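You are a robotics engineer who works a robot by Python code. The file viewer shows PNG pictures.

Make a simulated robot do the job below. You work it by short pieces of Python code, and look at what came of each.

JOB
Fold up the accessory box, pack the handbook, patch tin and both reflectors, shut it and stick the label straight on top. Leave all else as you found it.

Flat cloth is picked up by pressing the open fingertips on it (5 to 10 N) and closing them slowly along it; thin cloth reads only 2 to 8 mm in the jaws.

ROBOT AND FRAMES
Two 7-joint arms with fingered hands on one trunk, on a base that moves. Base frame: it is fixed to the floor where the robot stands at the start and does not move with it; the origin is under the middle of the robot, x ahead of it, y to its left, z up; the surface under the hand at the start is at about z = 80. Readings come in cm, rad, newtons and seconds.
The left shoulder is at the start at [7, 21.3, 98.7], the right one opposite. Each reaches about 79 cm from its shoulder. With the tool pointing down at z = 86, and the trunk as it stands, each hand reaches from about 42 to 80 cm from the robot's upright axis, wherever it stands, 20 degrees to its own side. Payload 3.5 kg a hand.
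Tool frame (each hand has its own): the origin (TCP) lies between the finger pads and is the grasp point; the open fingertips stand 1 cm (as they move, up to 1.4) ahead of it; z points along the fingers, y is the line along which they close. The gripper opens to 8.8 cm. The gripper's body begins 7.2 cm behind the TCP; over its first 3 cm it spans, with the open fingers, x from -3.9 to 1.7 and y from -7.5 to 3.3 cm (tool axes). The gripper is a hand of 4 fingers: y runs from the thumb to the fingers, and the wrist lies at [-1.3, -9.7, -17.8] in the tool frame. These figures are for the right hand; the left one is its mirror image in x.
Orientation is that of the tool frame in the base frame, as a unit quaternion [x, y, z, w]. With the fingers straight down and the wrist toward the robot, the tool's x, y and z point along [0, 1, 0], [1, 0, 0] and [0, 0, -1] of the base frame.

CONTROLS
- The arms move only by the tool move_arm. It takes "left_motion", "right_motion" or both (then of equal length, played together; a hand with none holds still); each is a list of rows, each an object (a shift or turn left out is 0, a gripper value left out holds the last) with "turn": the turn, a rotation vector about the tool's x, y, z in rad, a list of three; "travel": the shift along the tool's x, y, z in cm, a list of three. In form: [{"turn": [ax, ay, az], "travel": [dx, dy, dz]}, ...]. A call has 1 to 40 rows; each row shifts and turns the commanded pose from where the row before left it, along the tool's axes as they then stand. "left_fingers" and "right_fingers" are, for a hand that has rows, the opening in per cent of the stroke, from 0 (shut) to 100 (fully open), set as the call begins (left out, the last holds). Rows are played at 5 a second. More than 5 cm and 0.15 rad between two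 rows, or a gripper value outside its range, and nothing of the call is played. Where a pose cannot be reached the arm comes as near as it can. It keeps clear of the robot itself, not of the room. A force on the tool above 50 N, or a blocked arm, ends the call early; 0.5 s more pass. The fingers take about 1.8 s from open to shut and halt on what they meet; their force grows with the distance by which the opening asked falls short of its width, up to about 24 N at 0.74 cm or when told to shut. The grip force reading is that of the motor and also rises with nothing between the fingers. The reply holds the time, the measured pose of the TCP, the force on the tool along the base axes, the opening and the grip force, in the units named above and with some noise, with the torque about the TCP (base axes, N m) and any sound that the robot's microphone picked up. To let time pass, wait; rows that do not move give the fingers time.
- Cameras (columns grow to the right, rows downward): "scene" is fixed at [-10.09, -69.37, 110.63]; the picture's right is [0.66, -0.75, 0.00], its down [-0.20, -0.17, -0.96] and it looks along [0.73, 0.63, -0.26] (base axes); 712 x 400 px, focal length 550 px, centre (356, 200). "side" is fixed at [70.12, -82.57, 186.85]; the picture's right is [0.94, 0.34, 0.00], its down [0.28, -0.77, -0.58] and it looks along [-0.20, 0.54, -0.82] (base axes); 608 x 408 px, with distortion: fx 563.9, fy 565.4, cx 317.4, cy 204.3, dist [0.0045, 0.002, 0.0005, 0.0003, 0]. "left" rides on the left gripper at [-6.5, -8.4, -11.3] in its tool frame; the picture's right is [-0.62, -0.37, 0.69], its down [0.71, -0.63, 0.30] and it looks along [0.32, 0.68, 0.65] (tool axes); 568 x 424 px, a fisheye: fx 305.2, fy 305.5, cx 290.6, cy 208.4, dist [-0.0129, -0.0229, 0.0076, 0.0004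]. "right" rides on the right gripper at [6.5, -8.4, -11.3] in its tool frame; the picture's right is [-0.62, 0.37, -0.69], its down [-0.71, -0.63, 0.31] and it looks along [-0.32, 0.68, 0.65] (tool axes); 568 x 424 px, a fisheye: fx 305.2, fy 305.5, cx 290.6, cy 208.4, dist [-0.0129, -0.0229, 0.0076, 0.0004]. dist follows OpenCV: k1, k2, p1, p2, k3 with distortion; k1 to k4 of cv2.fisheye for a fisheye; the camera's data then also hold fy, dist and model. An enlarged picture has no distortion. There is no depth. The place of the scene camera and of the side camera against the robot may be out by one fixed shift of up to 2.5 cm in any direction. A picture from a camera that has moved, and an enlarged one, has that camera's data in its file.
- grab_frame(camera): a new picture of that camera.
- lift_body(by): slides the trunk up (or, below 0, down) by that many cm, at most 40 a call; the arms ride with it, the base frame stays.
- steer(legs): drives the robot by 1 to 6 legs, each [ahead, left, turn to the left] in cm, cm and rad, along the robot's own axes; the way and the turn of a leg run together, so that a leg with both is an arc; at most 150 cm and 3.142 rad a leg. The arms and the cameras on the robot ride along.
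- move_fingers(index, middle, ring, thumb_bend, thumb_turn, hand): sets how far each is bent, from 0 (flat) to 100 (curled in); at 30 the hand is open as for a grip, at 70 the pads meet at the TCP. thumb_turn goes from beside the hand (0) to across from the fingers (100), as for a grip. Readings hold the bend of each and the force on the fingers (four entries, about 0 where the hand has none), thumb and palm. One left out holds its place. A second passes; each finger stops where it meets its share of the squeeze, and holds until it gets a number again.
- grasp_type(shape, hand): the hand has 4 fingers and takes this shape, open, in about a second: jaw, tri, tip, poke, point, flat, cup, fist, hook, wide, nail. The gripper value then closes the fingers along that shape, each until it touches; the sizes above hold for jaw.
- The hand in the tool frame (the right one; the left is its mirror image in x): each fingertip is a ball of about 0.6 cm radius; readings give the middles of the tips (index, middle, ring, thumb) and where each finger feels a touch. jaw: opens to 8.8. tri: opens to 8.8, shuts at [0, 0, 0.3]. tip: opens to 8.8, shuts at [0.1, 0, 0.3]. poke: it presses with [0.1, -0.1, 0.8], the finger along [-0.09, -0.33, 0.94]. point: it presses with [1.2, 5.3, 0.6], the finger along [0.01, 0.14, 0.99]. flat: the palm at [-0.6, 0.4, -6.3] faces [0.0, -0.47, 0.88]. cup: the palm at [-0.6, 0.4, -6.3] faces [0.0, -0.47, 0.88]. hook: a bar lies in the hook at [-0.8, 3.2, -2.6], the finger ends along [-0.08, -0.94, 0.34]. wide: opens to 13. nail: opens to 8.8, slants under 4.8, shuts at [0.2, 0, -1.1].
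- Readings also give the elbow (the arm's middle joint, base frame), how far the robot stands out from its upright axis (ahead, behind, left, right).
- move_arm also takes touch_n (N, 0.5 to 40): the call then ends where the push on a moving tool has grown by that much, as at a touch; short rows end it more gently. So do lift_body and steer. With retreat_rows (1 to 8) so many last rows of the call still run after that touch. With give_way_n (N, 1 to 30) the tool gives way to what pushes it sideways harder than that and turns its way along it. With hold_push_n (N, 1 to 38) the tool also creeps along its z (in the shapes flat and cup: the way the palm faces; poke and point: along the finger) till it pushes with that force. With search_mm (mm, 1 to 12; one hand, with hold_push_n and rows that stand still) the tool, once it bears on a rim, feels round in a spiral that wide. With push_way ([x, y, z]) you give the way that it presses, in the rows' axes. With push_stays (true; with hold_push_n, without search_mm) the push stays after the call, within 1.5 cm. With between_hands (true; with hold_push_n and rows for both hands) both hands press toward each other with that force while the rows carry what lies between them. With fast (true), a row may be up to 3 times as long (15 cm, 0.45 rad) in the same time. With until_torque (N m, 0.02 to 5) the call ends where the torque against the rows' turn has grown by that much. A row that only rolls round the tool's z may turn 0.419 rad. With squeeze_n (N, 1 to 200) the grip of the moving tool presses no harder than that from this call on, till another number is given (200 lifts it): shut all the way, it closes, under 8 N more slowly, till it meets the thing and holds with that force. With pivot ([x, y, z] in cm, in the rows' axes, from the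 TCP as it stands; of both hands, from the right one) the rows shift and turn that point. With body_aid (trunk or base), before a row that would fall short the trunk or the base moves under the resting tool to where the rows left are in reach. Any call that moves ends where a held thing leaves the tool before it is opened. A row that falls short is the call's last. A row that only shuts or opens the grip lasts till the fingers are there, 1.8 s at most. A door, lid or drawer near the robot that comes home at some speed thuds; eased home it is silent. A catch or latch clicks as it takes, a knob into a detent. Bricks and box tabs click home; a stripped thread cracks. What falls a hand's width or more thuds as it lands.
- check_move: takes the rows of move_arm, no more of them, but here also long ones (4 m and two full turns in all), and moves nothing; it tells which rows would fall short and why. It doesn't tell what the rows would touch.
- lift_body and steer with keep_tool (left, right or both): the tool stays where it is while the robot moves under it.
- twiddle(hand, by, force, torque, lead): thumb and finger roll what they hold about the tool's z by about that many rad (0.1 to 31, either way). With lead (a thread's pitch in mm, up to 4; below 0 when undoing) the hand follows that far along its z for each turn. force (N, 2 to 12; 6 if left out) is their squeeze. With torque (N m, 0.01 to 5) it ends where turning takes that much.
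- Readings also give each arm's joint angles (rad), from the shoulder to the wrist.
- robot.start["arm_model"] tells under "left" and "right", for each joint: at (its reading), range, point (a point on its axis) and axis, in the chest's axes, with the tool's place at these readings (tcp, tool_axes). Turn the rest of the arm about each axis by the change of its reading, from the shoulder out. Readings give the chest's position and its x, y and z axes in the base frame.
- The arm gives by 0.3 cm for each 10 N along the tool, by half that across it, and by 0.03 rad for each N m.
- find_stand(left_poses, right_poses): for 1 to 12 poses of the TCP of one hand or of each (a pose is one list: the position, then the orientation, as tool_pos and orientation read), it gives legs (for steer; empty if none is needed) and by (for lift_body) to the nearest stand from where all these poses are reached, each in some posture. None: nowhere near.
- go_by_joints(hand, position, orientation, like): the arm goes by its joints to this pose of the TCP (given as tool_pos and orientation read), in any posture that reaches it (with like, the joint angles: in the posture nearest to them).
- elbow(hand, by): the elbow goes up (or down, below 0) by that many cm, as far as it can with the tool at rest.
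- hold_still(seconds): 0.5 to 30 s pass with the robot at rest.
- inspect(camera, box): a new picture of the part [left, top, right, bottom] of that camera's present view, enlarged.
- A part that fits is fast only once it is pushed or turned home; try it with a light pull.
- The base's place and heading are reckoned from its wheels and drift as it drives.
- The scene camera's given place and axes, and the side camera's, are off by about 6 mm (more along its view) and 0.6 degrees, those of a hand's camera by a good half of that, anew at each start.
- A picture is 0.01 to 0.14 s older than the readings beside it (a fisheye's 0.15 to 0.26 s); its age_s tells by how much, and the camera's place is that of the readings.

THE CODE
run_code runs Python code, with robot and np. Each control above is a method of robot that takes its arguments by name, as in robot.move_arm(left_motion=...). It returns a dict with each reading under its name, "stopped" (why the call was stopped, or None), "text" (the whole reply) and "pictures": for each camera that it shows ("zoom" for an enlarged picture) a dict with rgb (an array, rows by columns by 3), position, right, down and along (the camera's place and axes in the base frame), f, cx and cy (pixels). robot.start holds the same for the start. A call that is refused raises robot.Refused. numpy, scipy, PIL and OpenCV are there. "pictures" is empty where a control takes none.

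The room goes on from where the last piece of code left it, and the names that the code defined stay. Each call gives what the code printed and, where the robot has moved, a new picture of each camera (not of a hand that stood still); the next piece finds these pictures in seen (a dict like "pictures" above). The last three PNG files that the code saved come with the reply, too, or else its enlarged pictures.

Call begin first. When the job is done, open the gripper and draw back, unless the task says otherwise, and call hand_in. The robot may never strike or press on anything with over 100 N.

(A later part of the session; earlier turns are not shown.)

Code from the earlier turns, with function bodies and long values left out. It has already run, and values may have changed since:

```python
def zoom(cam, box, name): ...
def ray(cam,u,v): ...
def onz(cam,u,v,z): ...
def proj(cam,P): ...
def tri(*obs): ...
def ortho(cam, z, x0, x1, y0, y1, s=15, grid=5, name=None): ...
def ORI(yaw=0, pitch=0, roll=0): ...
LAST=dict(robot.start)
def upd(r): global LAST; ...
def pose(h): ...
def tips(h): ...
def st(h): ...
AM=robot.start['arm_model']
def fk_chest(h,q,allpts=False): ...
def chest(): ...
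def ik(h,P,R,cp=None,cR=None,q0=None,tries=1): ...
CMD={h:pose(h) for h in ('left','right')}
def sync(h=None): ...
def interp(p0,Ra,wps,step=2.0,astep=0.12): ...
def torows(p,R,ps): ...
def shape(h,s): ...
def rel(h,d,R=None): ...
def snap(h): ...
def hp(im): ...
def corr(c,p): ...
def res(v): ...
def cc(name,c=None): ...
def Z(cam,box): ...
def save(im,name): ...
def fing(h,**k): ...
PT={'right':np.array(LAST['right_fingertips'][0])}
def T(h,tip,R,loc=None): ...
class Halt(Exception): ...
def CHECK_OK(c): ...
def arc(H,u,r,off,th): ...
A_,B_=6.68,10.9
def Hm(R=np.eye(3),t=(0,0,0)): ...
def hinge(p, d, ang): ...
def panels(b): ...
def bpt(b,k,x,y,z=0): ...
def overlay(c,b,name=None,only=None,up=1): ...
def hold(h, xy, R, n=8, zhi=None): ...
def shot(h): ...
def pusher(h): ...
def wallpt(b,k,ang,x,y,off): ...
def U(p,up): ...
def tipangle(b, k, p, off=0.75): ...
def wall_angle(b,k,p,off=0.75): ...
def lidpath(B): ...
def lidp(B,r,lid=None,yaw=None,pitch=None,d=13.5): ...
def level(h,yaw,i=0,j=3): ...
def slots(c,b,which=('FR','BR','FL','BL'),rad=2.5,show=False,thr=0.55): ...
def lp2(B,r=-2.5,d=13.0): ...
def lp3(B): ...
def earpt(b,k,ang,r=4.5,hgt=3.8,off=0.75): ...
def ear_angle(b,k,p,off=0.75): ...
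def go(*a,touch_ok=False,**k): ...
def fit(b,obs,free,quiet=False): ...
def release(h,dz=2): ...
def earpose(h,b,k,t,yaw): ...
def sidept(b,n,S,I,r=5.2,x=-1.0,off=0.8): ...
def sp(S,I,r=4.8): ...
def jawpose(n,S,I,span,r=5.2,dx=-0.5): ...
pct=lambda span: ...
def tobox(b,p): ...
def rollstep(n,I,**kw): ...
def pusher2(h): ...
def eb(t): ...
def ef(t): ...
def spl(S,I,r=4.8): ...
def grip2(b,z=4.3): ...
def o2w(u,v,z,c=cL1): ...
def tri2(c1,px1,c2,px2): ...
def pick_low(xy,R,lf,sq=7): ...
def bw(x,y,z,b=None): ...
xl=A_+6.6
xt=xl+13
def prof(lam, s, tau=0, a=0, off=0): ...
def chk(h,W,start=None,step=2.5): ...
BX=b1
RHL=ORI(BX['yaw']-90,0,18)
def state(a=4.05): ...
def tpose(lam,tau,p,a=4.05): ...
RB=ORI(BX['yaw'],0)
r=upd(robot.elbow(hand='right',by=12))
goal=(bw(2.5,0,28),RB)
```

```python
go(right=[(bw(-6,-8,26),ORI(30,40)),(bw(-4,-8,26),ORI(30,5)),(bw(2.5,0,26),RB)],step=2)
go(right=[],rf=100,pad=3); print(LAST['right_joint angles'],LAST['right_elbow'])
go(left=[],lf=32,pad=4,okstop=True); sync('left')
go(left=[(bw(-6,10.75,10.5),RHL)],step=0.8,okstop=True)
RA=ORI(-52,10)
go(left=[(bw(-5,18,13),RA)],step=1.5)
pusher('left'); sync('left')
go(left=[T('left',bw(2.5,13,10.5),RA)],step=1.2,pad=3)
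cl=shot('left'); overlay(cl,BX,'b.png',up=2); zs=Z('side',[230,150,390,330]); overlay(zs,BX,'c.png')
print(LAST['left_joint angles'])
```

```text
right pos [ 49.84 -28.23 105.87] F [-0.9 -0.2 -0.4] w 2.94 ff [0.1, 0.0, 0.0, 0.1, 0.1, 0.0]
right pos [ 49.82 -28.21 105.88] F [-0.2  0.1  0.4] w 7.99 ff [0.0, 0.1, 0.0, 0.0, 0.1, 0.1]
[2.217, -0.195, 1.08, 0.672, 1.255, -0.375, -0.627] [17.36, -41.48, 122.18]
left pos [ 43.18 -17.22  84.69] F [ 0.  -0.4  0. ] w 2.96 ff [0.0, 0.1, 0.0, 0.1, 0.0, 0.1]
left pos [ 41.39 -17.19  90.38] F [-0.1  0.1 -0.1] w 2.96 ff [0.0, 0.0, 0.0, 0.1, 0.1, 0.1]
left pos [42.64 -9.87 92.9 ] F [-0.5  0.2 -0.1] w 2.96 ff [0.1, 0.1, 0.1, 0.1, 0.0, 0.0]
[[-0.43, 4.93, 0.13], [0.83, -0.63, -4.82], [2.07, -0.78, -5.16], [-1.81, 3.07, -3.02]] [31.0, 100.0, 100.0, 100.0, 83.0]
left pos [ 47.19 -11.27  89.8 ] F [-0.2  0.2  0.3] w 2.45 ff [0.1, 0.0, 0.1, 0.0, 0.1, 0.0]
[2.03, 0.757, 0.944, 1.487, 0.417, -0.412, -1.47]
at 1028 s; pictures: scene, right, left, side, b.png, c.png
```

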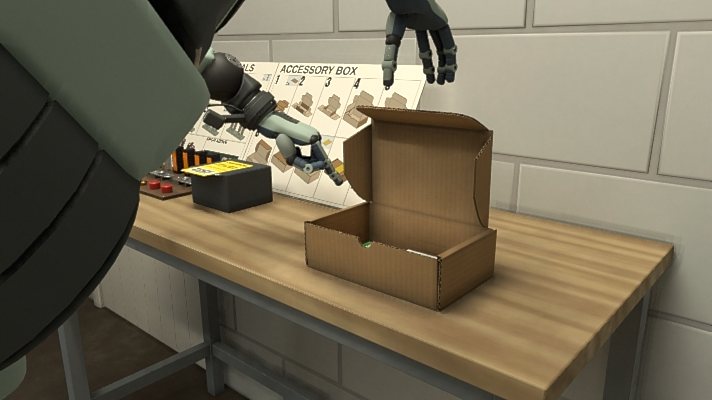

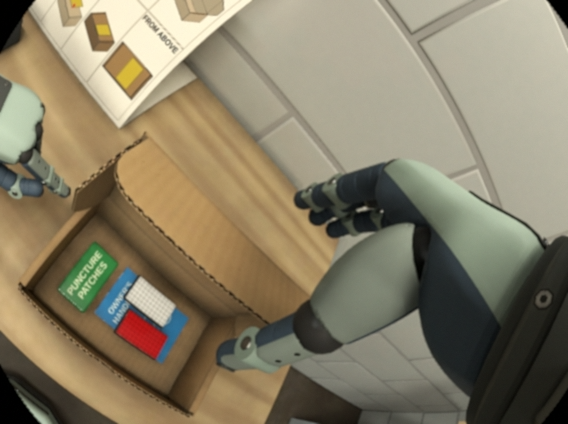

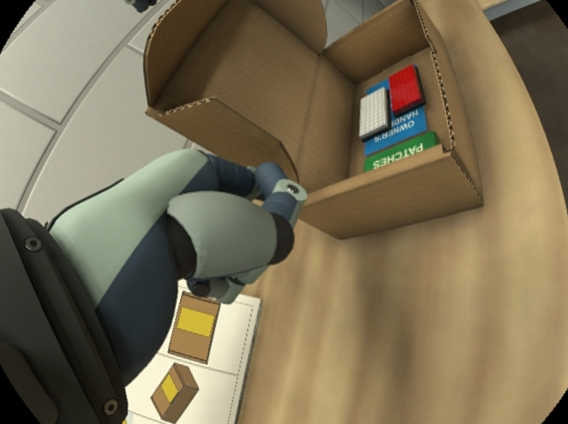

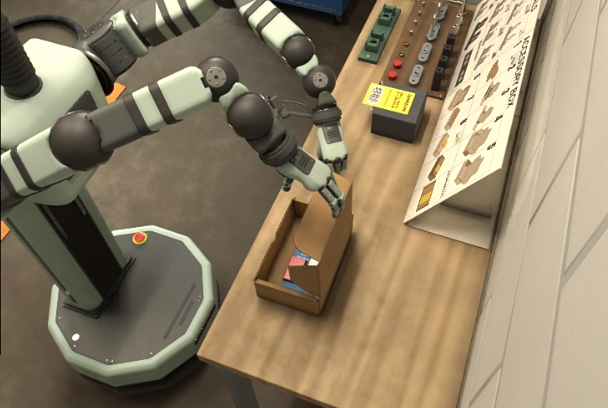

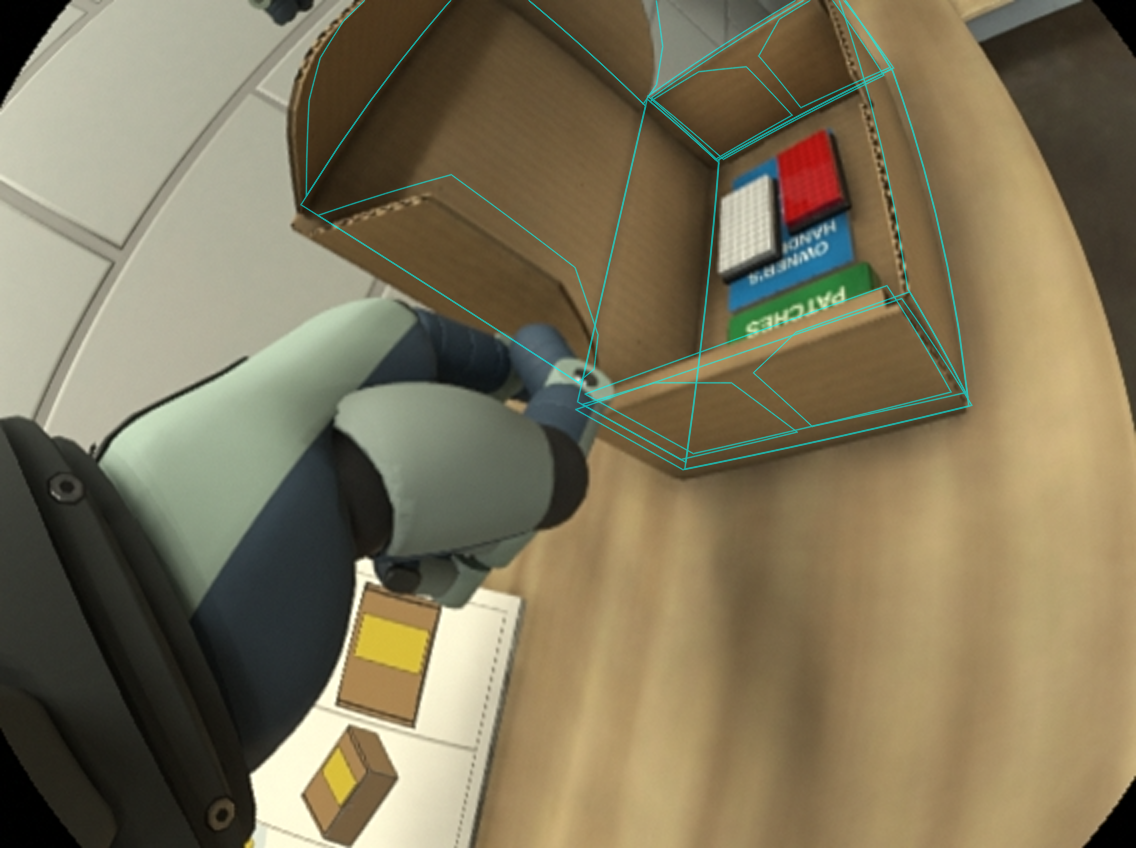

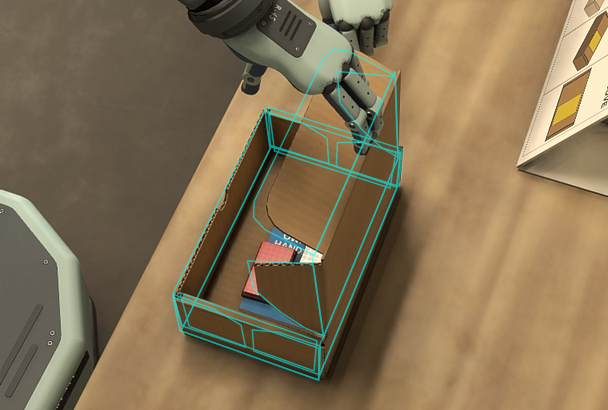

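```python
obs=[(zs,'F',(-A_-6.5,10.55),(266,109)),(zs,'F',(-A_-6.5,-10.55),(178,296)),(zs,'base',(A_,-B_,-.15),(325,377)),(zs,'dR',(xl+10.3,-15.4),(254,265)),(zs,'lid',(xt,-9.75),(322,260)),
(cl,'base',(-A_,B_+.1,-.15),U((966,408),2)),(cl,'base',(A_+.1,B_+.1,-.15),U((683,477),2)),(cl,'dL',(xl+10.3,15.4),U((430,194),2)),(cl,'dL',(xl+5.7,15.4),U((560,284),2)),(cl,'lid',(xt,9.75),U((296,226),2))]
BX=fit(BX,obs,['x','y','yaw','lid','dL','dR'])
overlay(cl,BX,'b.png',up=2)
go(left=[T('left',bw(2.5,12.2,8.6),RA),T('left',bw(2.5,10.85,8.2),RA)],step=0.5,touch_n=1.5)
go(left=[T('left',bw(2.5,10.85,6.9),RA)],step=0.15,touch_n=2.5,touch_ok=True)
print(tobox(BX,tips('left')[0]))
for i in range(2): go(left=[],pad=5,hold_push_n=6,push_stays=True,push_way=list(RA.T@np.array([0,0,-1.])))
print(tobox(BX,tips('left')[0]))
cr=shot('right'); overlay(cr,BX,'a.png',up=2); zr=Z('right',[10,120,190,300]); overlay(zr,BX,'c.png')
```

```text
{'x': 47.6, 'y': -27.85, 'yaw': 0.58, 'lid': 3.52, 'dL': 81.13, 'dR': 81.45} res [-0.3  0.5 -0.  -1.3 -1.   2.   1.3  0.3  1.5 -1.   0.5  1.8 -0.5  0.8
  0.3  0.1 -0.1 -0.  -1.8 -4.4]
left pos [ 47.08 -12.78  87.35] F [-0.3  0.4 -0.6] w 2.5 ff [0.0, 0.0, 0.0, 0.0, 0.2, 0.0]
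left pos [ 47.13 -12.81  86.54] F [-0.1 -0.4 -0.7] w 2.56 ff [0.1, 0.0, 0.0, 0.0, 0.0, 0.0]
  TXT ['stopped in row 9 (left hand): TOUCH']
[ 2.52 10.26  7.3 ]
left pos [ 47.24 -12.91  86.36] F [0.1 0.4 6. ] w 2.55 ff [5.7, 0.0, 0.0, 0.0, 0.1, 0.1]
left pos [ 47.24 -12.9   86.36] F [0.5 0.4 5.1] w 2.55 ff [5.9, 0.0, 0.0, 0.0, 0.1, 0.0]
[ 2.47 10.36  7.14]
at 1039 s; pictures: scene, left, side, b.png, a.png, c.png
```

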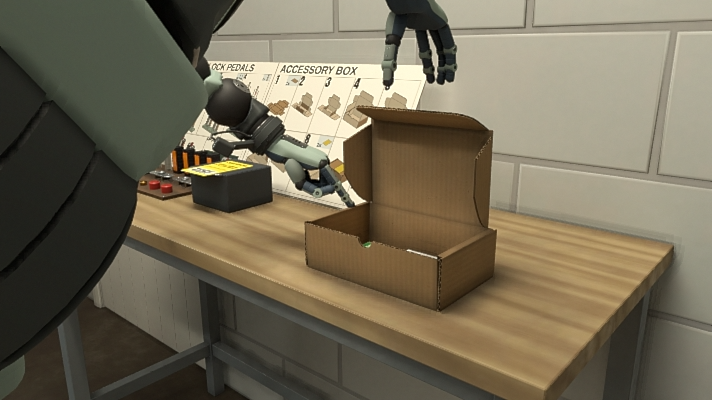

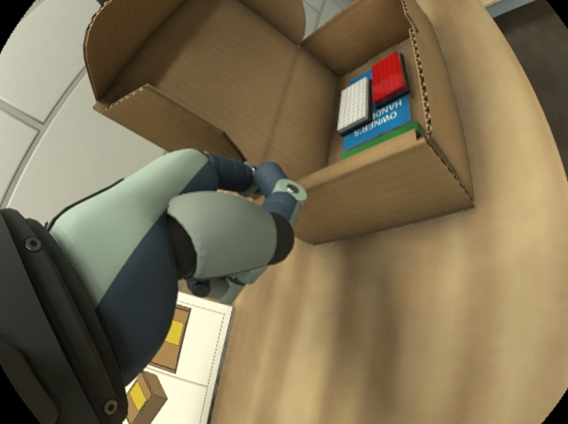

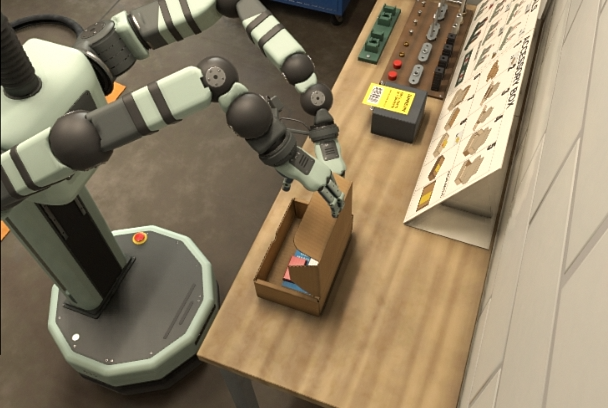

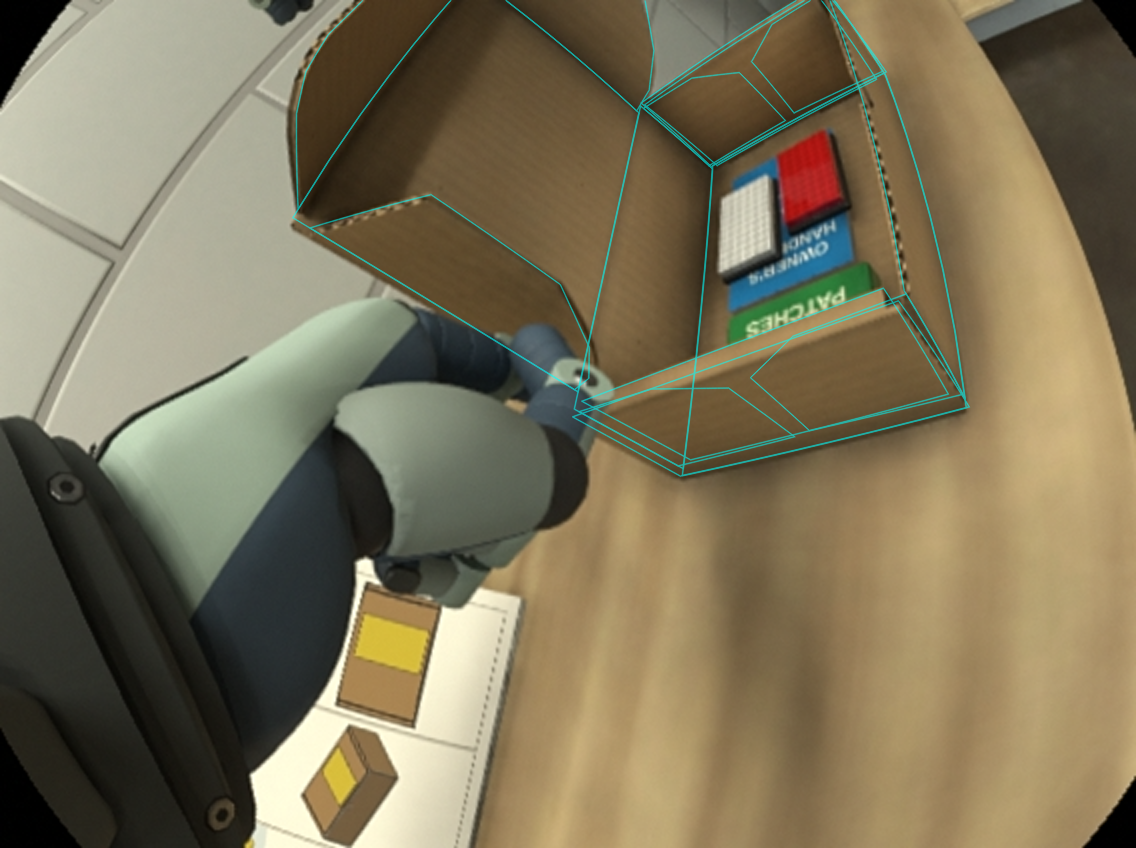

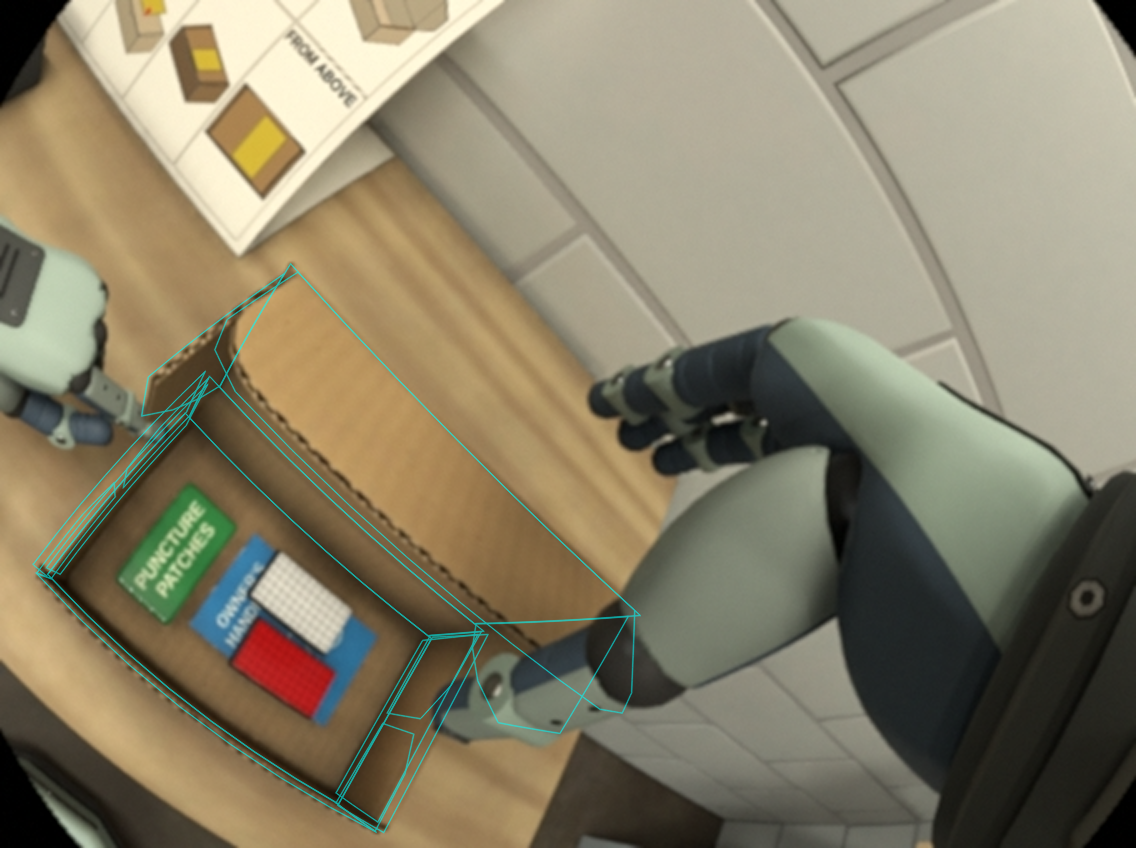

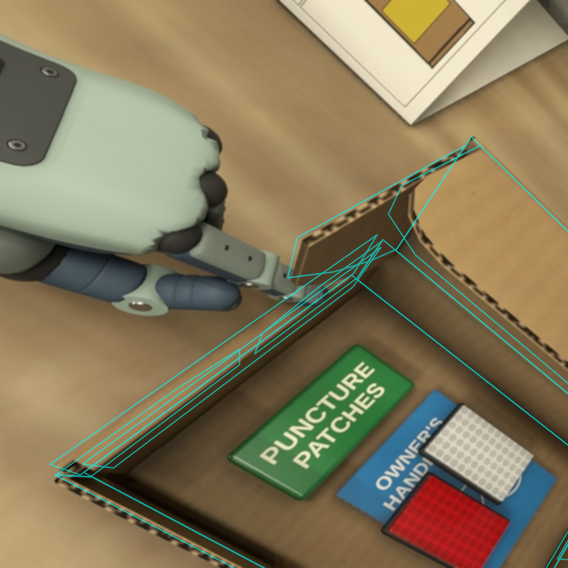

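```python
release('left',1.0); PT['left']=np.array(LAST['left_fingertips'][0]); print(PT['left'])
go(left=[T('left',bw(2.5,10.9,8.1),RA)],step=0.3,pad=2); print(tobox(BX,tips('left')[0]))
go(left=[T('left',bw(2.5,10.9,6.9),RA)],step=0.15,touch_n=2.5,touch_ok=True)
for i in range(2): go(left=[],pad=5,hold_push_n=6,push_stays=True,push_way=list(RA.T@np.array([0,0,-1.])))
print(tobox(BX,tips('left')[0]))
RB=ORI(BX['yaw'],0); print(LAST['right_fingertips'])
FT=np.array(LAST['right_fingertips'][:2]).mean(0); FT[0]=0
def lpose(lam,s,p=0,off=0.75,y=0.3):
    q=prof(lam,s,off=off); return T('right',bw(q[0],y,q[1]),ORI(BX['yaw'],p),loc=FT)
go(right=[(lpose(2.5,11.3,off=1.9)[0]+np.array([0,0,5]),RB)],step=1.5,quiet=True)
go(right=[lpose(2.5,11.3,off=1.9)],step=0.5,touch_n=2)
go(right=[lpose(l,11.3) for l in (4,11,18,25)],step=0.4)
b=dict(BX,lid=26,T=63)
zs=Z('side',[230,150,390,330]); overlay(zs,b,'c.png'); zn=Z('scene',[290,90,540,330]); overlay(zn,b,'a.png'); cl=shot('left'); overlay(cl,b,'b.png',up=2)
```

```text
[-0.61  4.97  0.13]
left pos [ 47.49 -12.63  87.3 ] F [ 0.4 -0.4 -0.6] w 2.41 ff [0.1, 0.0, 0.1, 0.1, 0.0, 0.0]
[ 2.55 10.94  7.88]
left pos [ 47.6  -12.68  86.49] F [0.3 0.  1.2] w 2.45 ff [1.8, 0.1, 0.1, 0.0, 0.1, 0.1]
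  TXT ['stopped in row 8 (left hand): TOUCH']
left pos [ 47.41 -12.61  86.32] F [-0.9  1.4  4.9] w 2.49 ff [5.9, 0.0, 0.0, 0.1, 0.0, 0.0]
left pos [ 47.42 -12.62  86.31] F [-1.6  1.4  6.1] w 2.49 ff [6.1, 0.0, 0.1, 0.0, 0.0, 0.1]
[ 2.64 10.92  6.94]
[[0.49, 4.89, 0.3], [-1.04, 4.99, 0.33], [-2.37, 5.05, 0.03], [-0.01, -4.99, 0.08]]
right pos [ 50.75 -27.72  98.39] F [0.3 0.3 0.2] w 7.99 ff [0.0, 0.0, 0.0, 0.0, 0.1, 0.0]
right pos [ 45.11 -27.96  97.53] F [ 1.4 -0.2  0.4] w 7.97 ff [1.7, 0.6, 0.0, 0.0, 0.0, 0.1]
at 1056 s; pictures: scene, right, side, c.png, a.png, b.png
```

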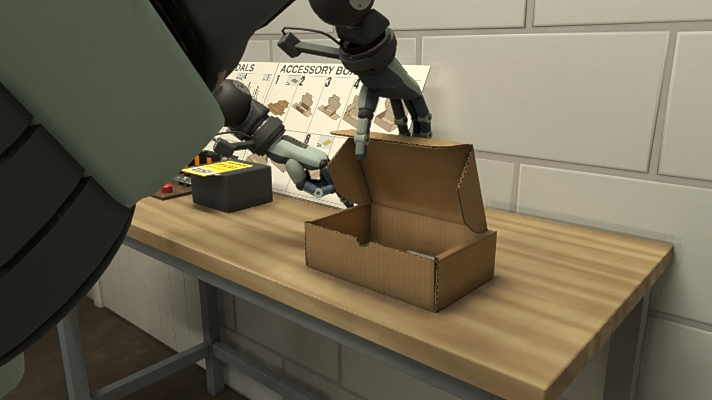

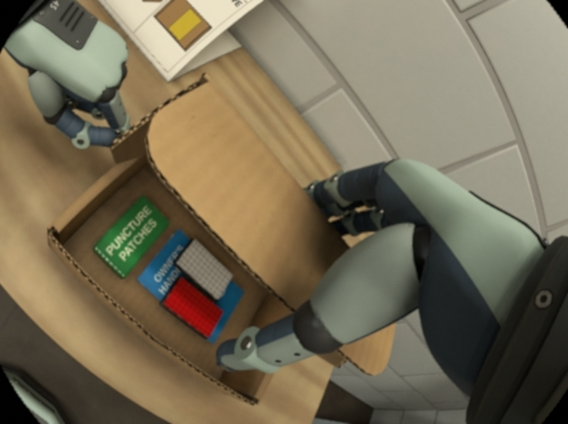

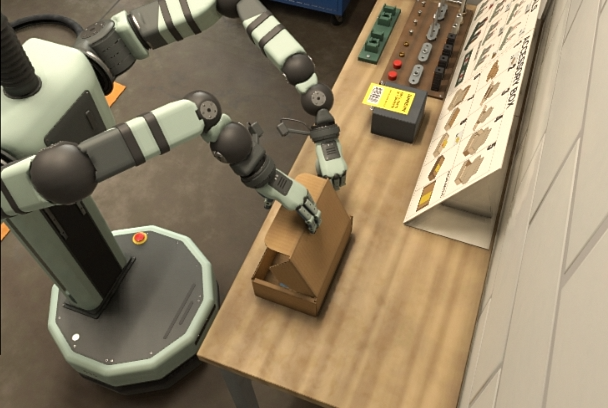

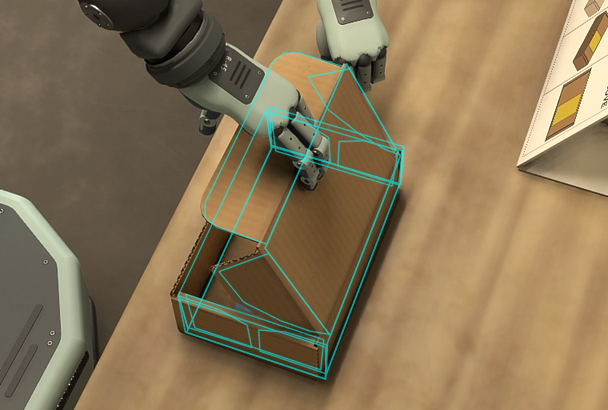

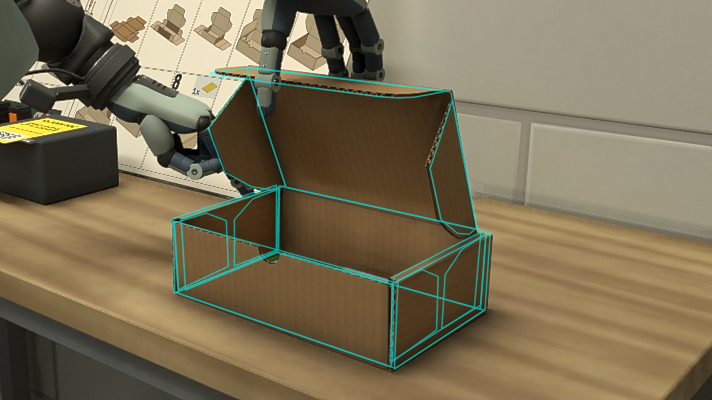

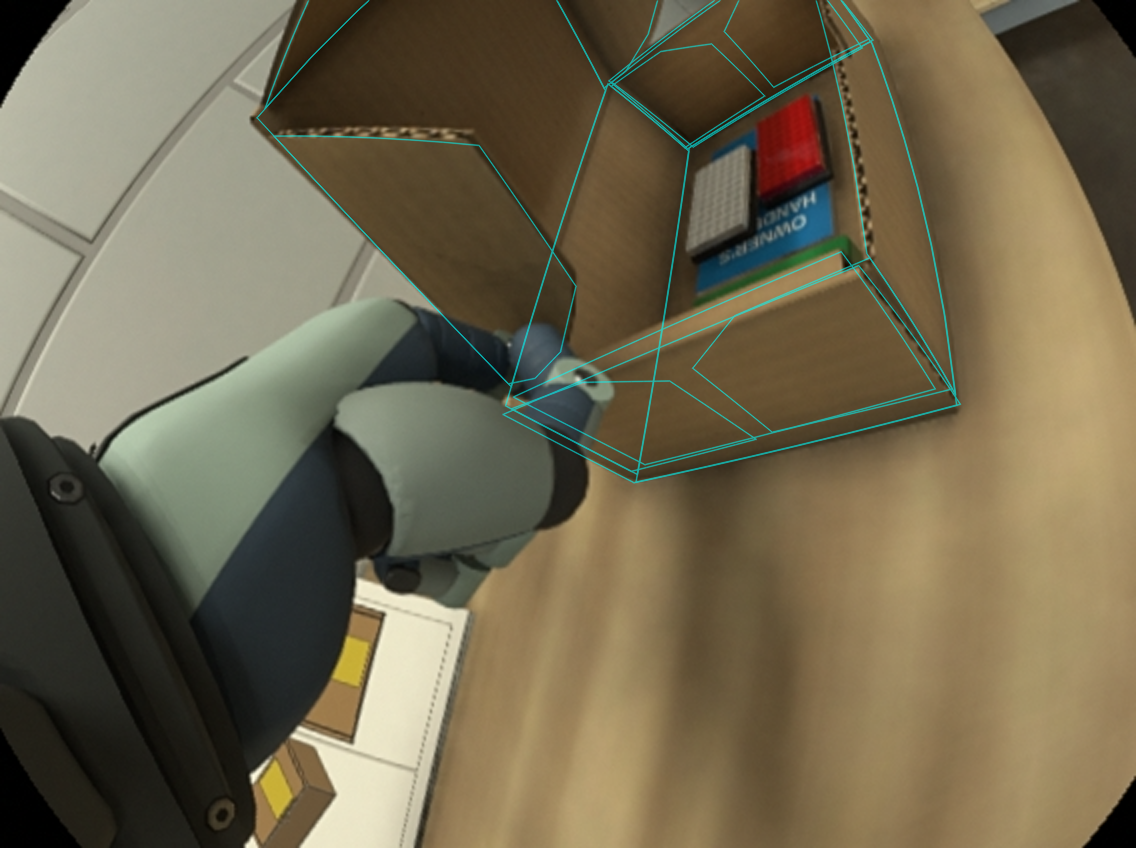

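```python
BX.update(x=47.45,yaw=-0.7)
for l in (30,35,40):
    go(right=[lpose(l,11.3)],step=0.2,pad=3)
    ff=LAST['right_finger forces']
    if sum(ff[:3])>5.5: print('high at',l); break
b=dict(BX,lid=l+1,T=65,dL=86,dR=86)
zs=Z('side',[240,220,360,330]); save(zs['rgb'],'c.png'); zn=Z('scene',[400,150,520,290]); save(zn['rgb'],'a.png'); zr=Z('right',[30,100,230,300]); save(zr['rgb'],'b.png')
```

```text
right pos [ 44.38 -27.36  97.32] F [ 2.2 -1.3  2.1] w 7.77 ff [2.8, 0.0, 0.0, 0.0, 0.0, 0.0]
right pos [ 43.62 -27.41  96.94] F [ 1.7 -0.4  2.9] w 7.75 ff [3.3, 0.1, 0.0, 0.0, 0.0, 0.0]
right pos [ 42.95 -27.29  96.36] F [4.3 0.1 5. ] w 7.79 ff [5.4, 0.1, 0.1, 0.1, 0.0, 0.1]
high at 40
at 1065 s; pictures: scene, right, side, c.png, a.png, b.png
```

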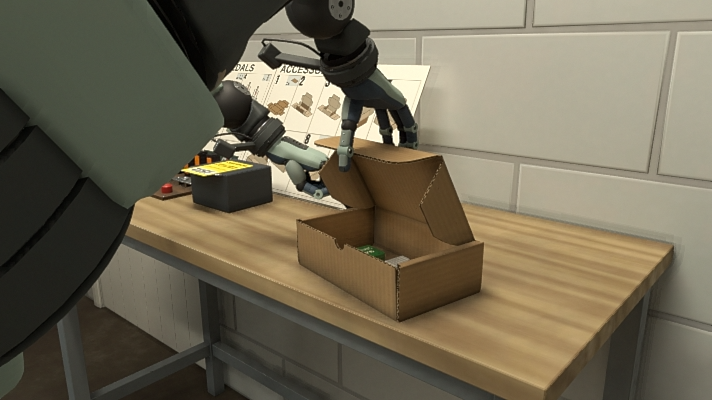

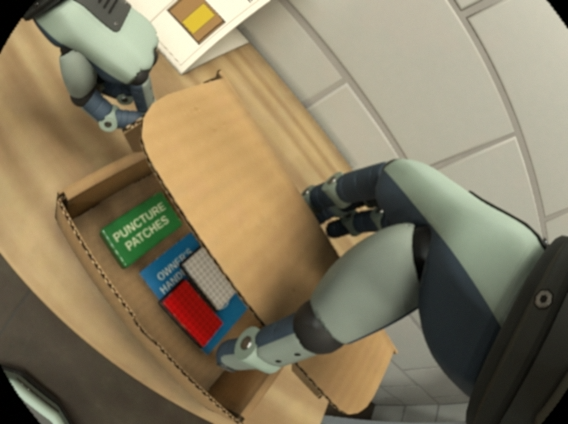

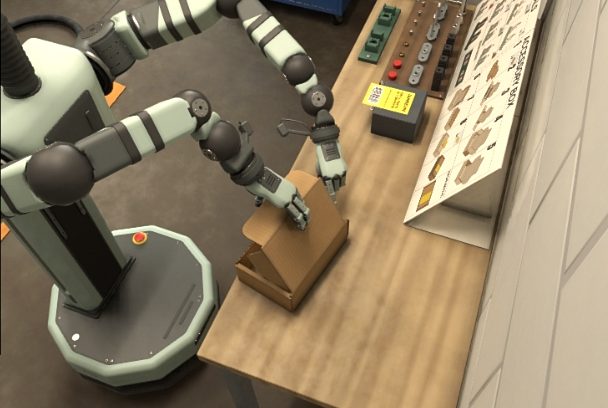

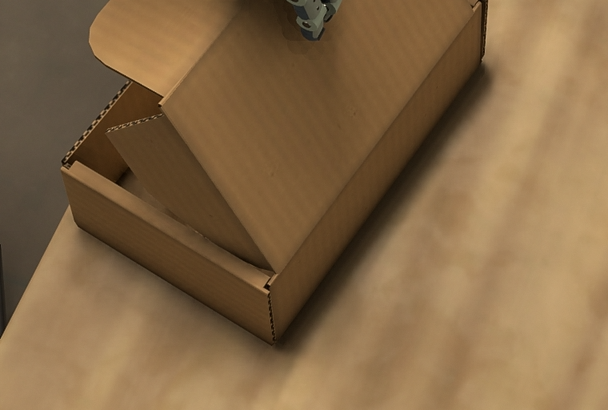

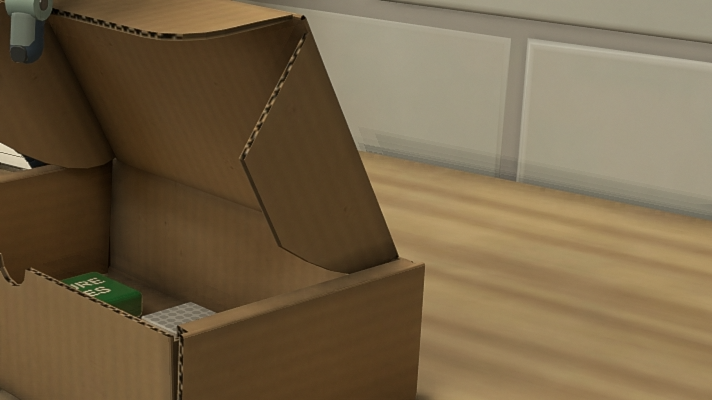

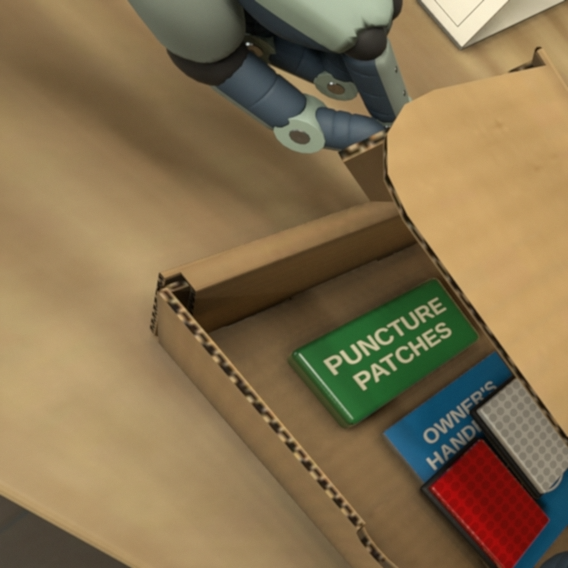

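```python
cl=shot('left'); zl=Z('left',[200,80,360,240]); save(zl['rgb'],'a.png')
zn2=Z('scene',[320,180,400,230]); save(zn2['rgb'],'b.png')
zs=Z('side',[220,150,380,330]); save(zs['rgb'],'c.png')
print(LAST['left_contact_force'],tips('left')[0])
```

```text
[-2.1, 1.3, 4.9] [ 50.21 -17.05  86.84]
at 1068 s; pictures: a.png, b.png, c.png
```

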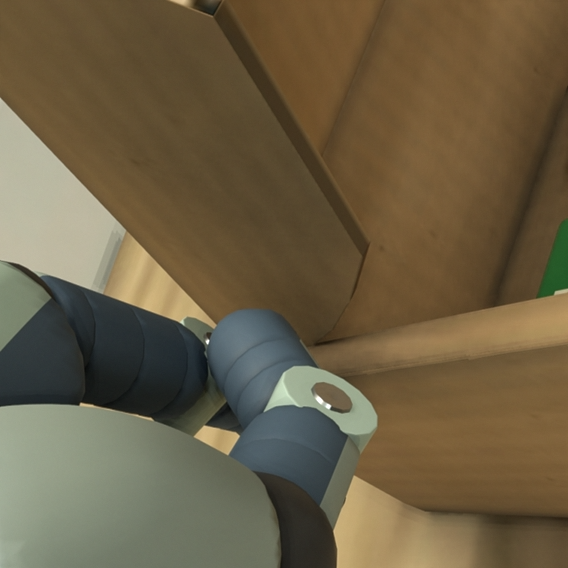

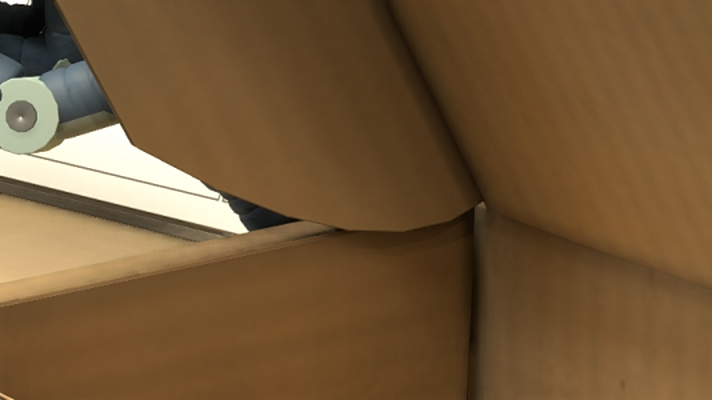

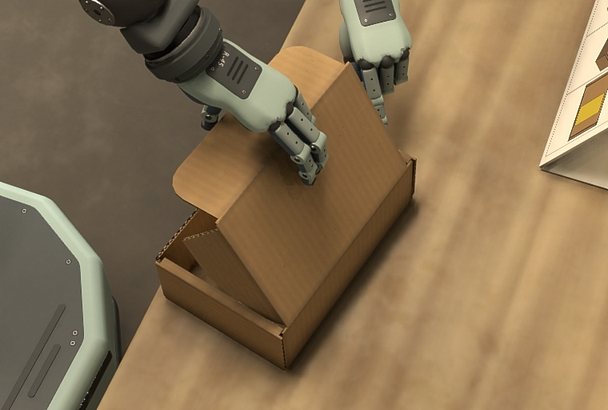

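```python
obs=[(zs,'F',(-A_-6.5,-10.55),(156,263)),(zs,'base',(A_+.1,-B_-.1,-.15),(286,370)),(zs,'SR',(6.8,-17.5),(283,331)),(zs,'SL',(6.8,17.5),(415,159)),(zs,'lid',(xt,-9.75),(217,222)),(zs,'lid',(xt,9.75),(349,63)),(zs,'dR',(xl+10.3,-15.4),(184,238)),
(zl,'dL',(xl+10.3,15.4),(217,12)),(zl,'dL',(xl+5.7,15.4),(364,252)),(zl,'base',(A_+.1,B_+.1,-.15),(428,512))]
BX=fit(dict(BX,yaw=-15,lid=30),obs,['x','y','yaw','lid','dL','dR']); overlay(zs,BX,'c.png')
print([bw(x,y,0)[:2].round(1) for x in (-6.8,6.8) for y in (-11,11)])
sync('right'); t=tobox(BX,tips('right')[0]); print(t)
Rc=CMD['right'][1]
W=[]
for l,off in ((22,0.9),(12,1.2),(3,2.2)):
    q=prof(l,11.6,off=off); W.append(T('right',bw(q[0],t[1],q[1]),Rc,loc=LAST['right_fingertips'][0]))
go(right=W,step=0.6)
go(right=[rel('right',(0,0,8))],step=1.2)
zs=Z('side',[220,150,380,330]); overlay(zs,dict(BX,lid=6),'b.png')
```

```text
{'x': 44.7, 'y': -27.57, 'yaw': -12.72, 'lid': 30.56, 'dL': 82.63, 'dR': 84.11} res [ 1.6 -6.7 -0.9 -0.1 -0.2  5.1  0.7 -1.5  2.3  1.3  2.7 -1.2  2.   1.5
  0.8  0.6 -0.6 -0.5  3.1 -0.8]
[array([ 35.6, -36.8]), array([ 40.5, -15.3]), array([ 48.9, -39.8]), array([ 53.8, -18.3])]
[ 2.14  1.32 15.87]
right pos [ 48.89 -28.5   98.57] F [-0.7 -0.5 -0.4] w 7.47 ff [0.1, 0.0, 0.0, 0.0, 0.9, 0.0]
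right pos [ 49.08 -28.57 106.55] F [-0.6  0.2  1. ] w 8.48 ff [0.0, 0.0, 0.0, 0.1, 0.0, 0.1]
at 1076 s; pictures: scene, right, left, side, c.png, b.png
```

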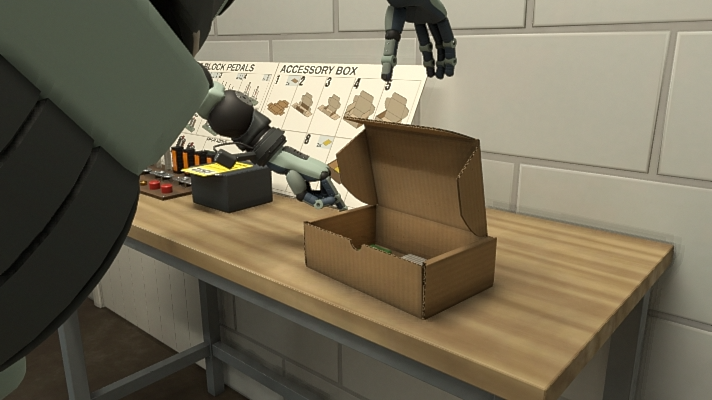

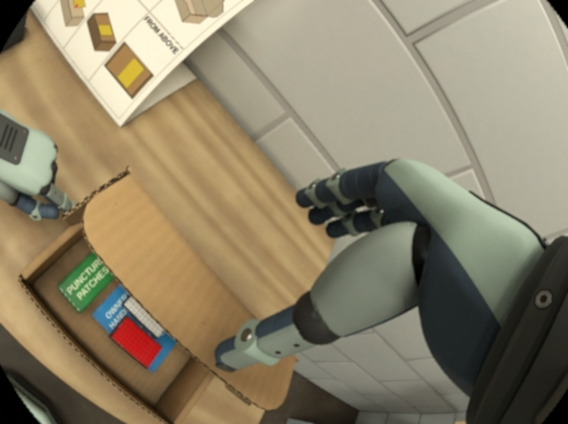

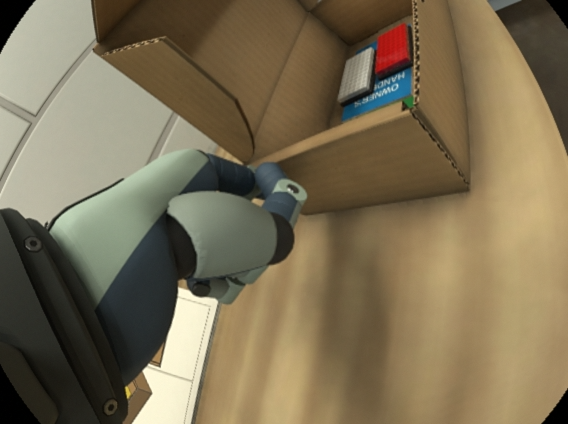

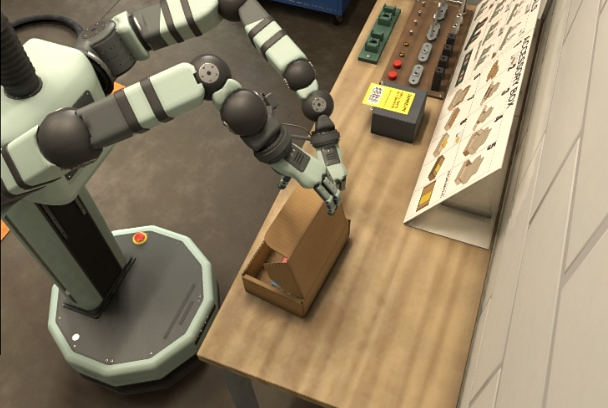

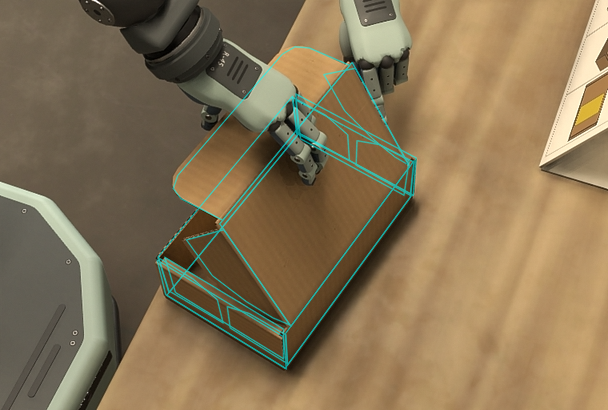

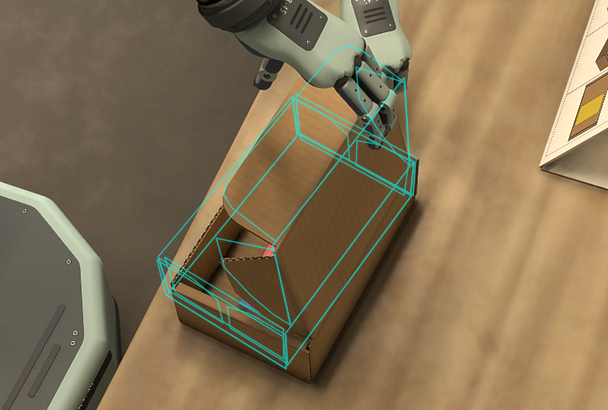

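```python
release('left',1.2)
RL2=ORI(-70,35)
go(left=[T('left',(47,-12.5,92.5),RL2)],step=1.0,pad=2)
go(right=[((37,-28,106),ORI(5,10)),((35,-27,96),ORI(0,0))],rf=30,step=2,pad=3)
cl=shot('left'); cr=shot('right'); zs=Z('side',[220,150,380,330])
b=dict(BX,x=46.7,y=-28,yaw=-4,lid=16,T=62)
overlay(cl,b,'a.png',up=2); overlay(cr,b,'b.png',up=2); overlay(zs,b,'c.png')
```

```text
left pos [46.34 -8.44 89.81] F [-0.1  0.7  0.2] w 2.47 ff [0.0, 0.1, 0.0, 0.0, 0.1, 0.0]
right pos [ 34.79 -26.89  95.93] F [-0.2 -0.1 -0.4] w 2.71 ff [0.0, 0.0, 0.0, 0.1, 0.0, 0.0]
at 1083 s; pictures: scene, right, left, side, a.png, b.png, c.png
```

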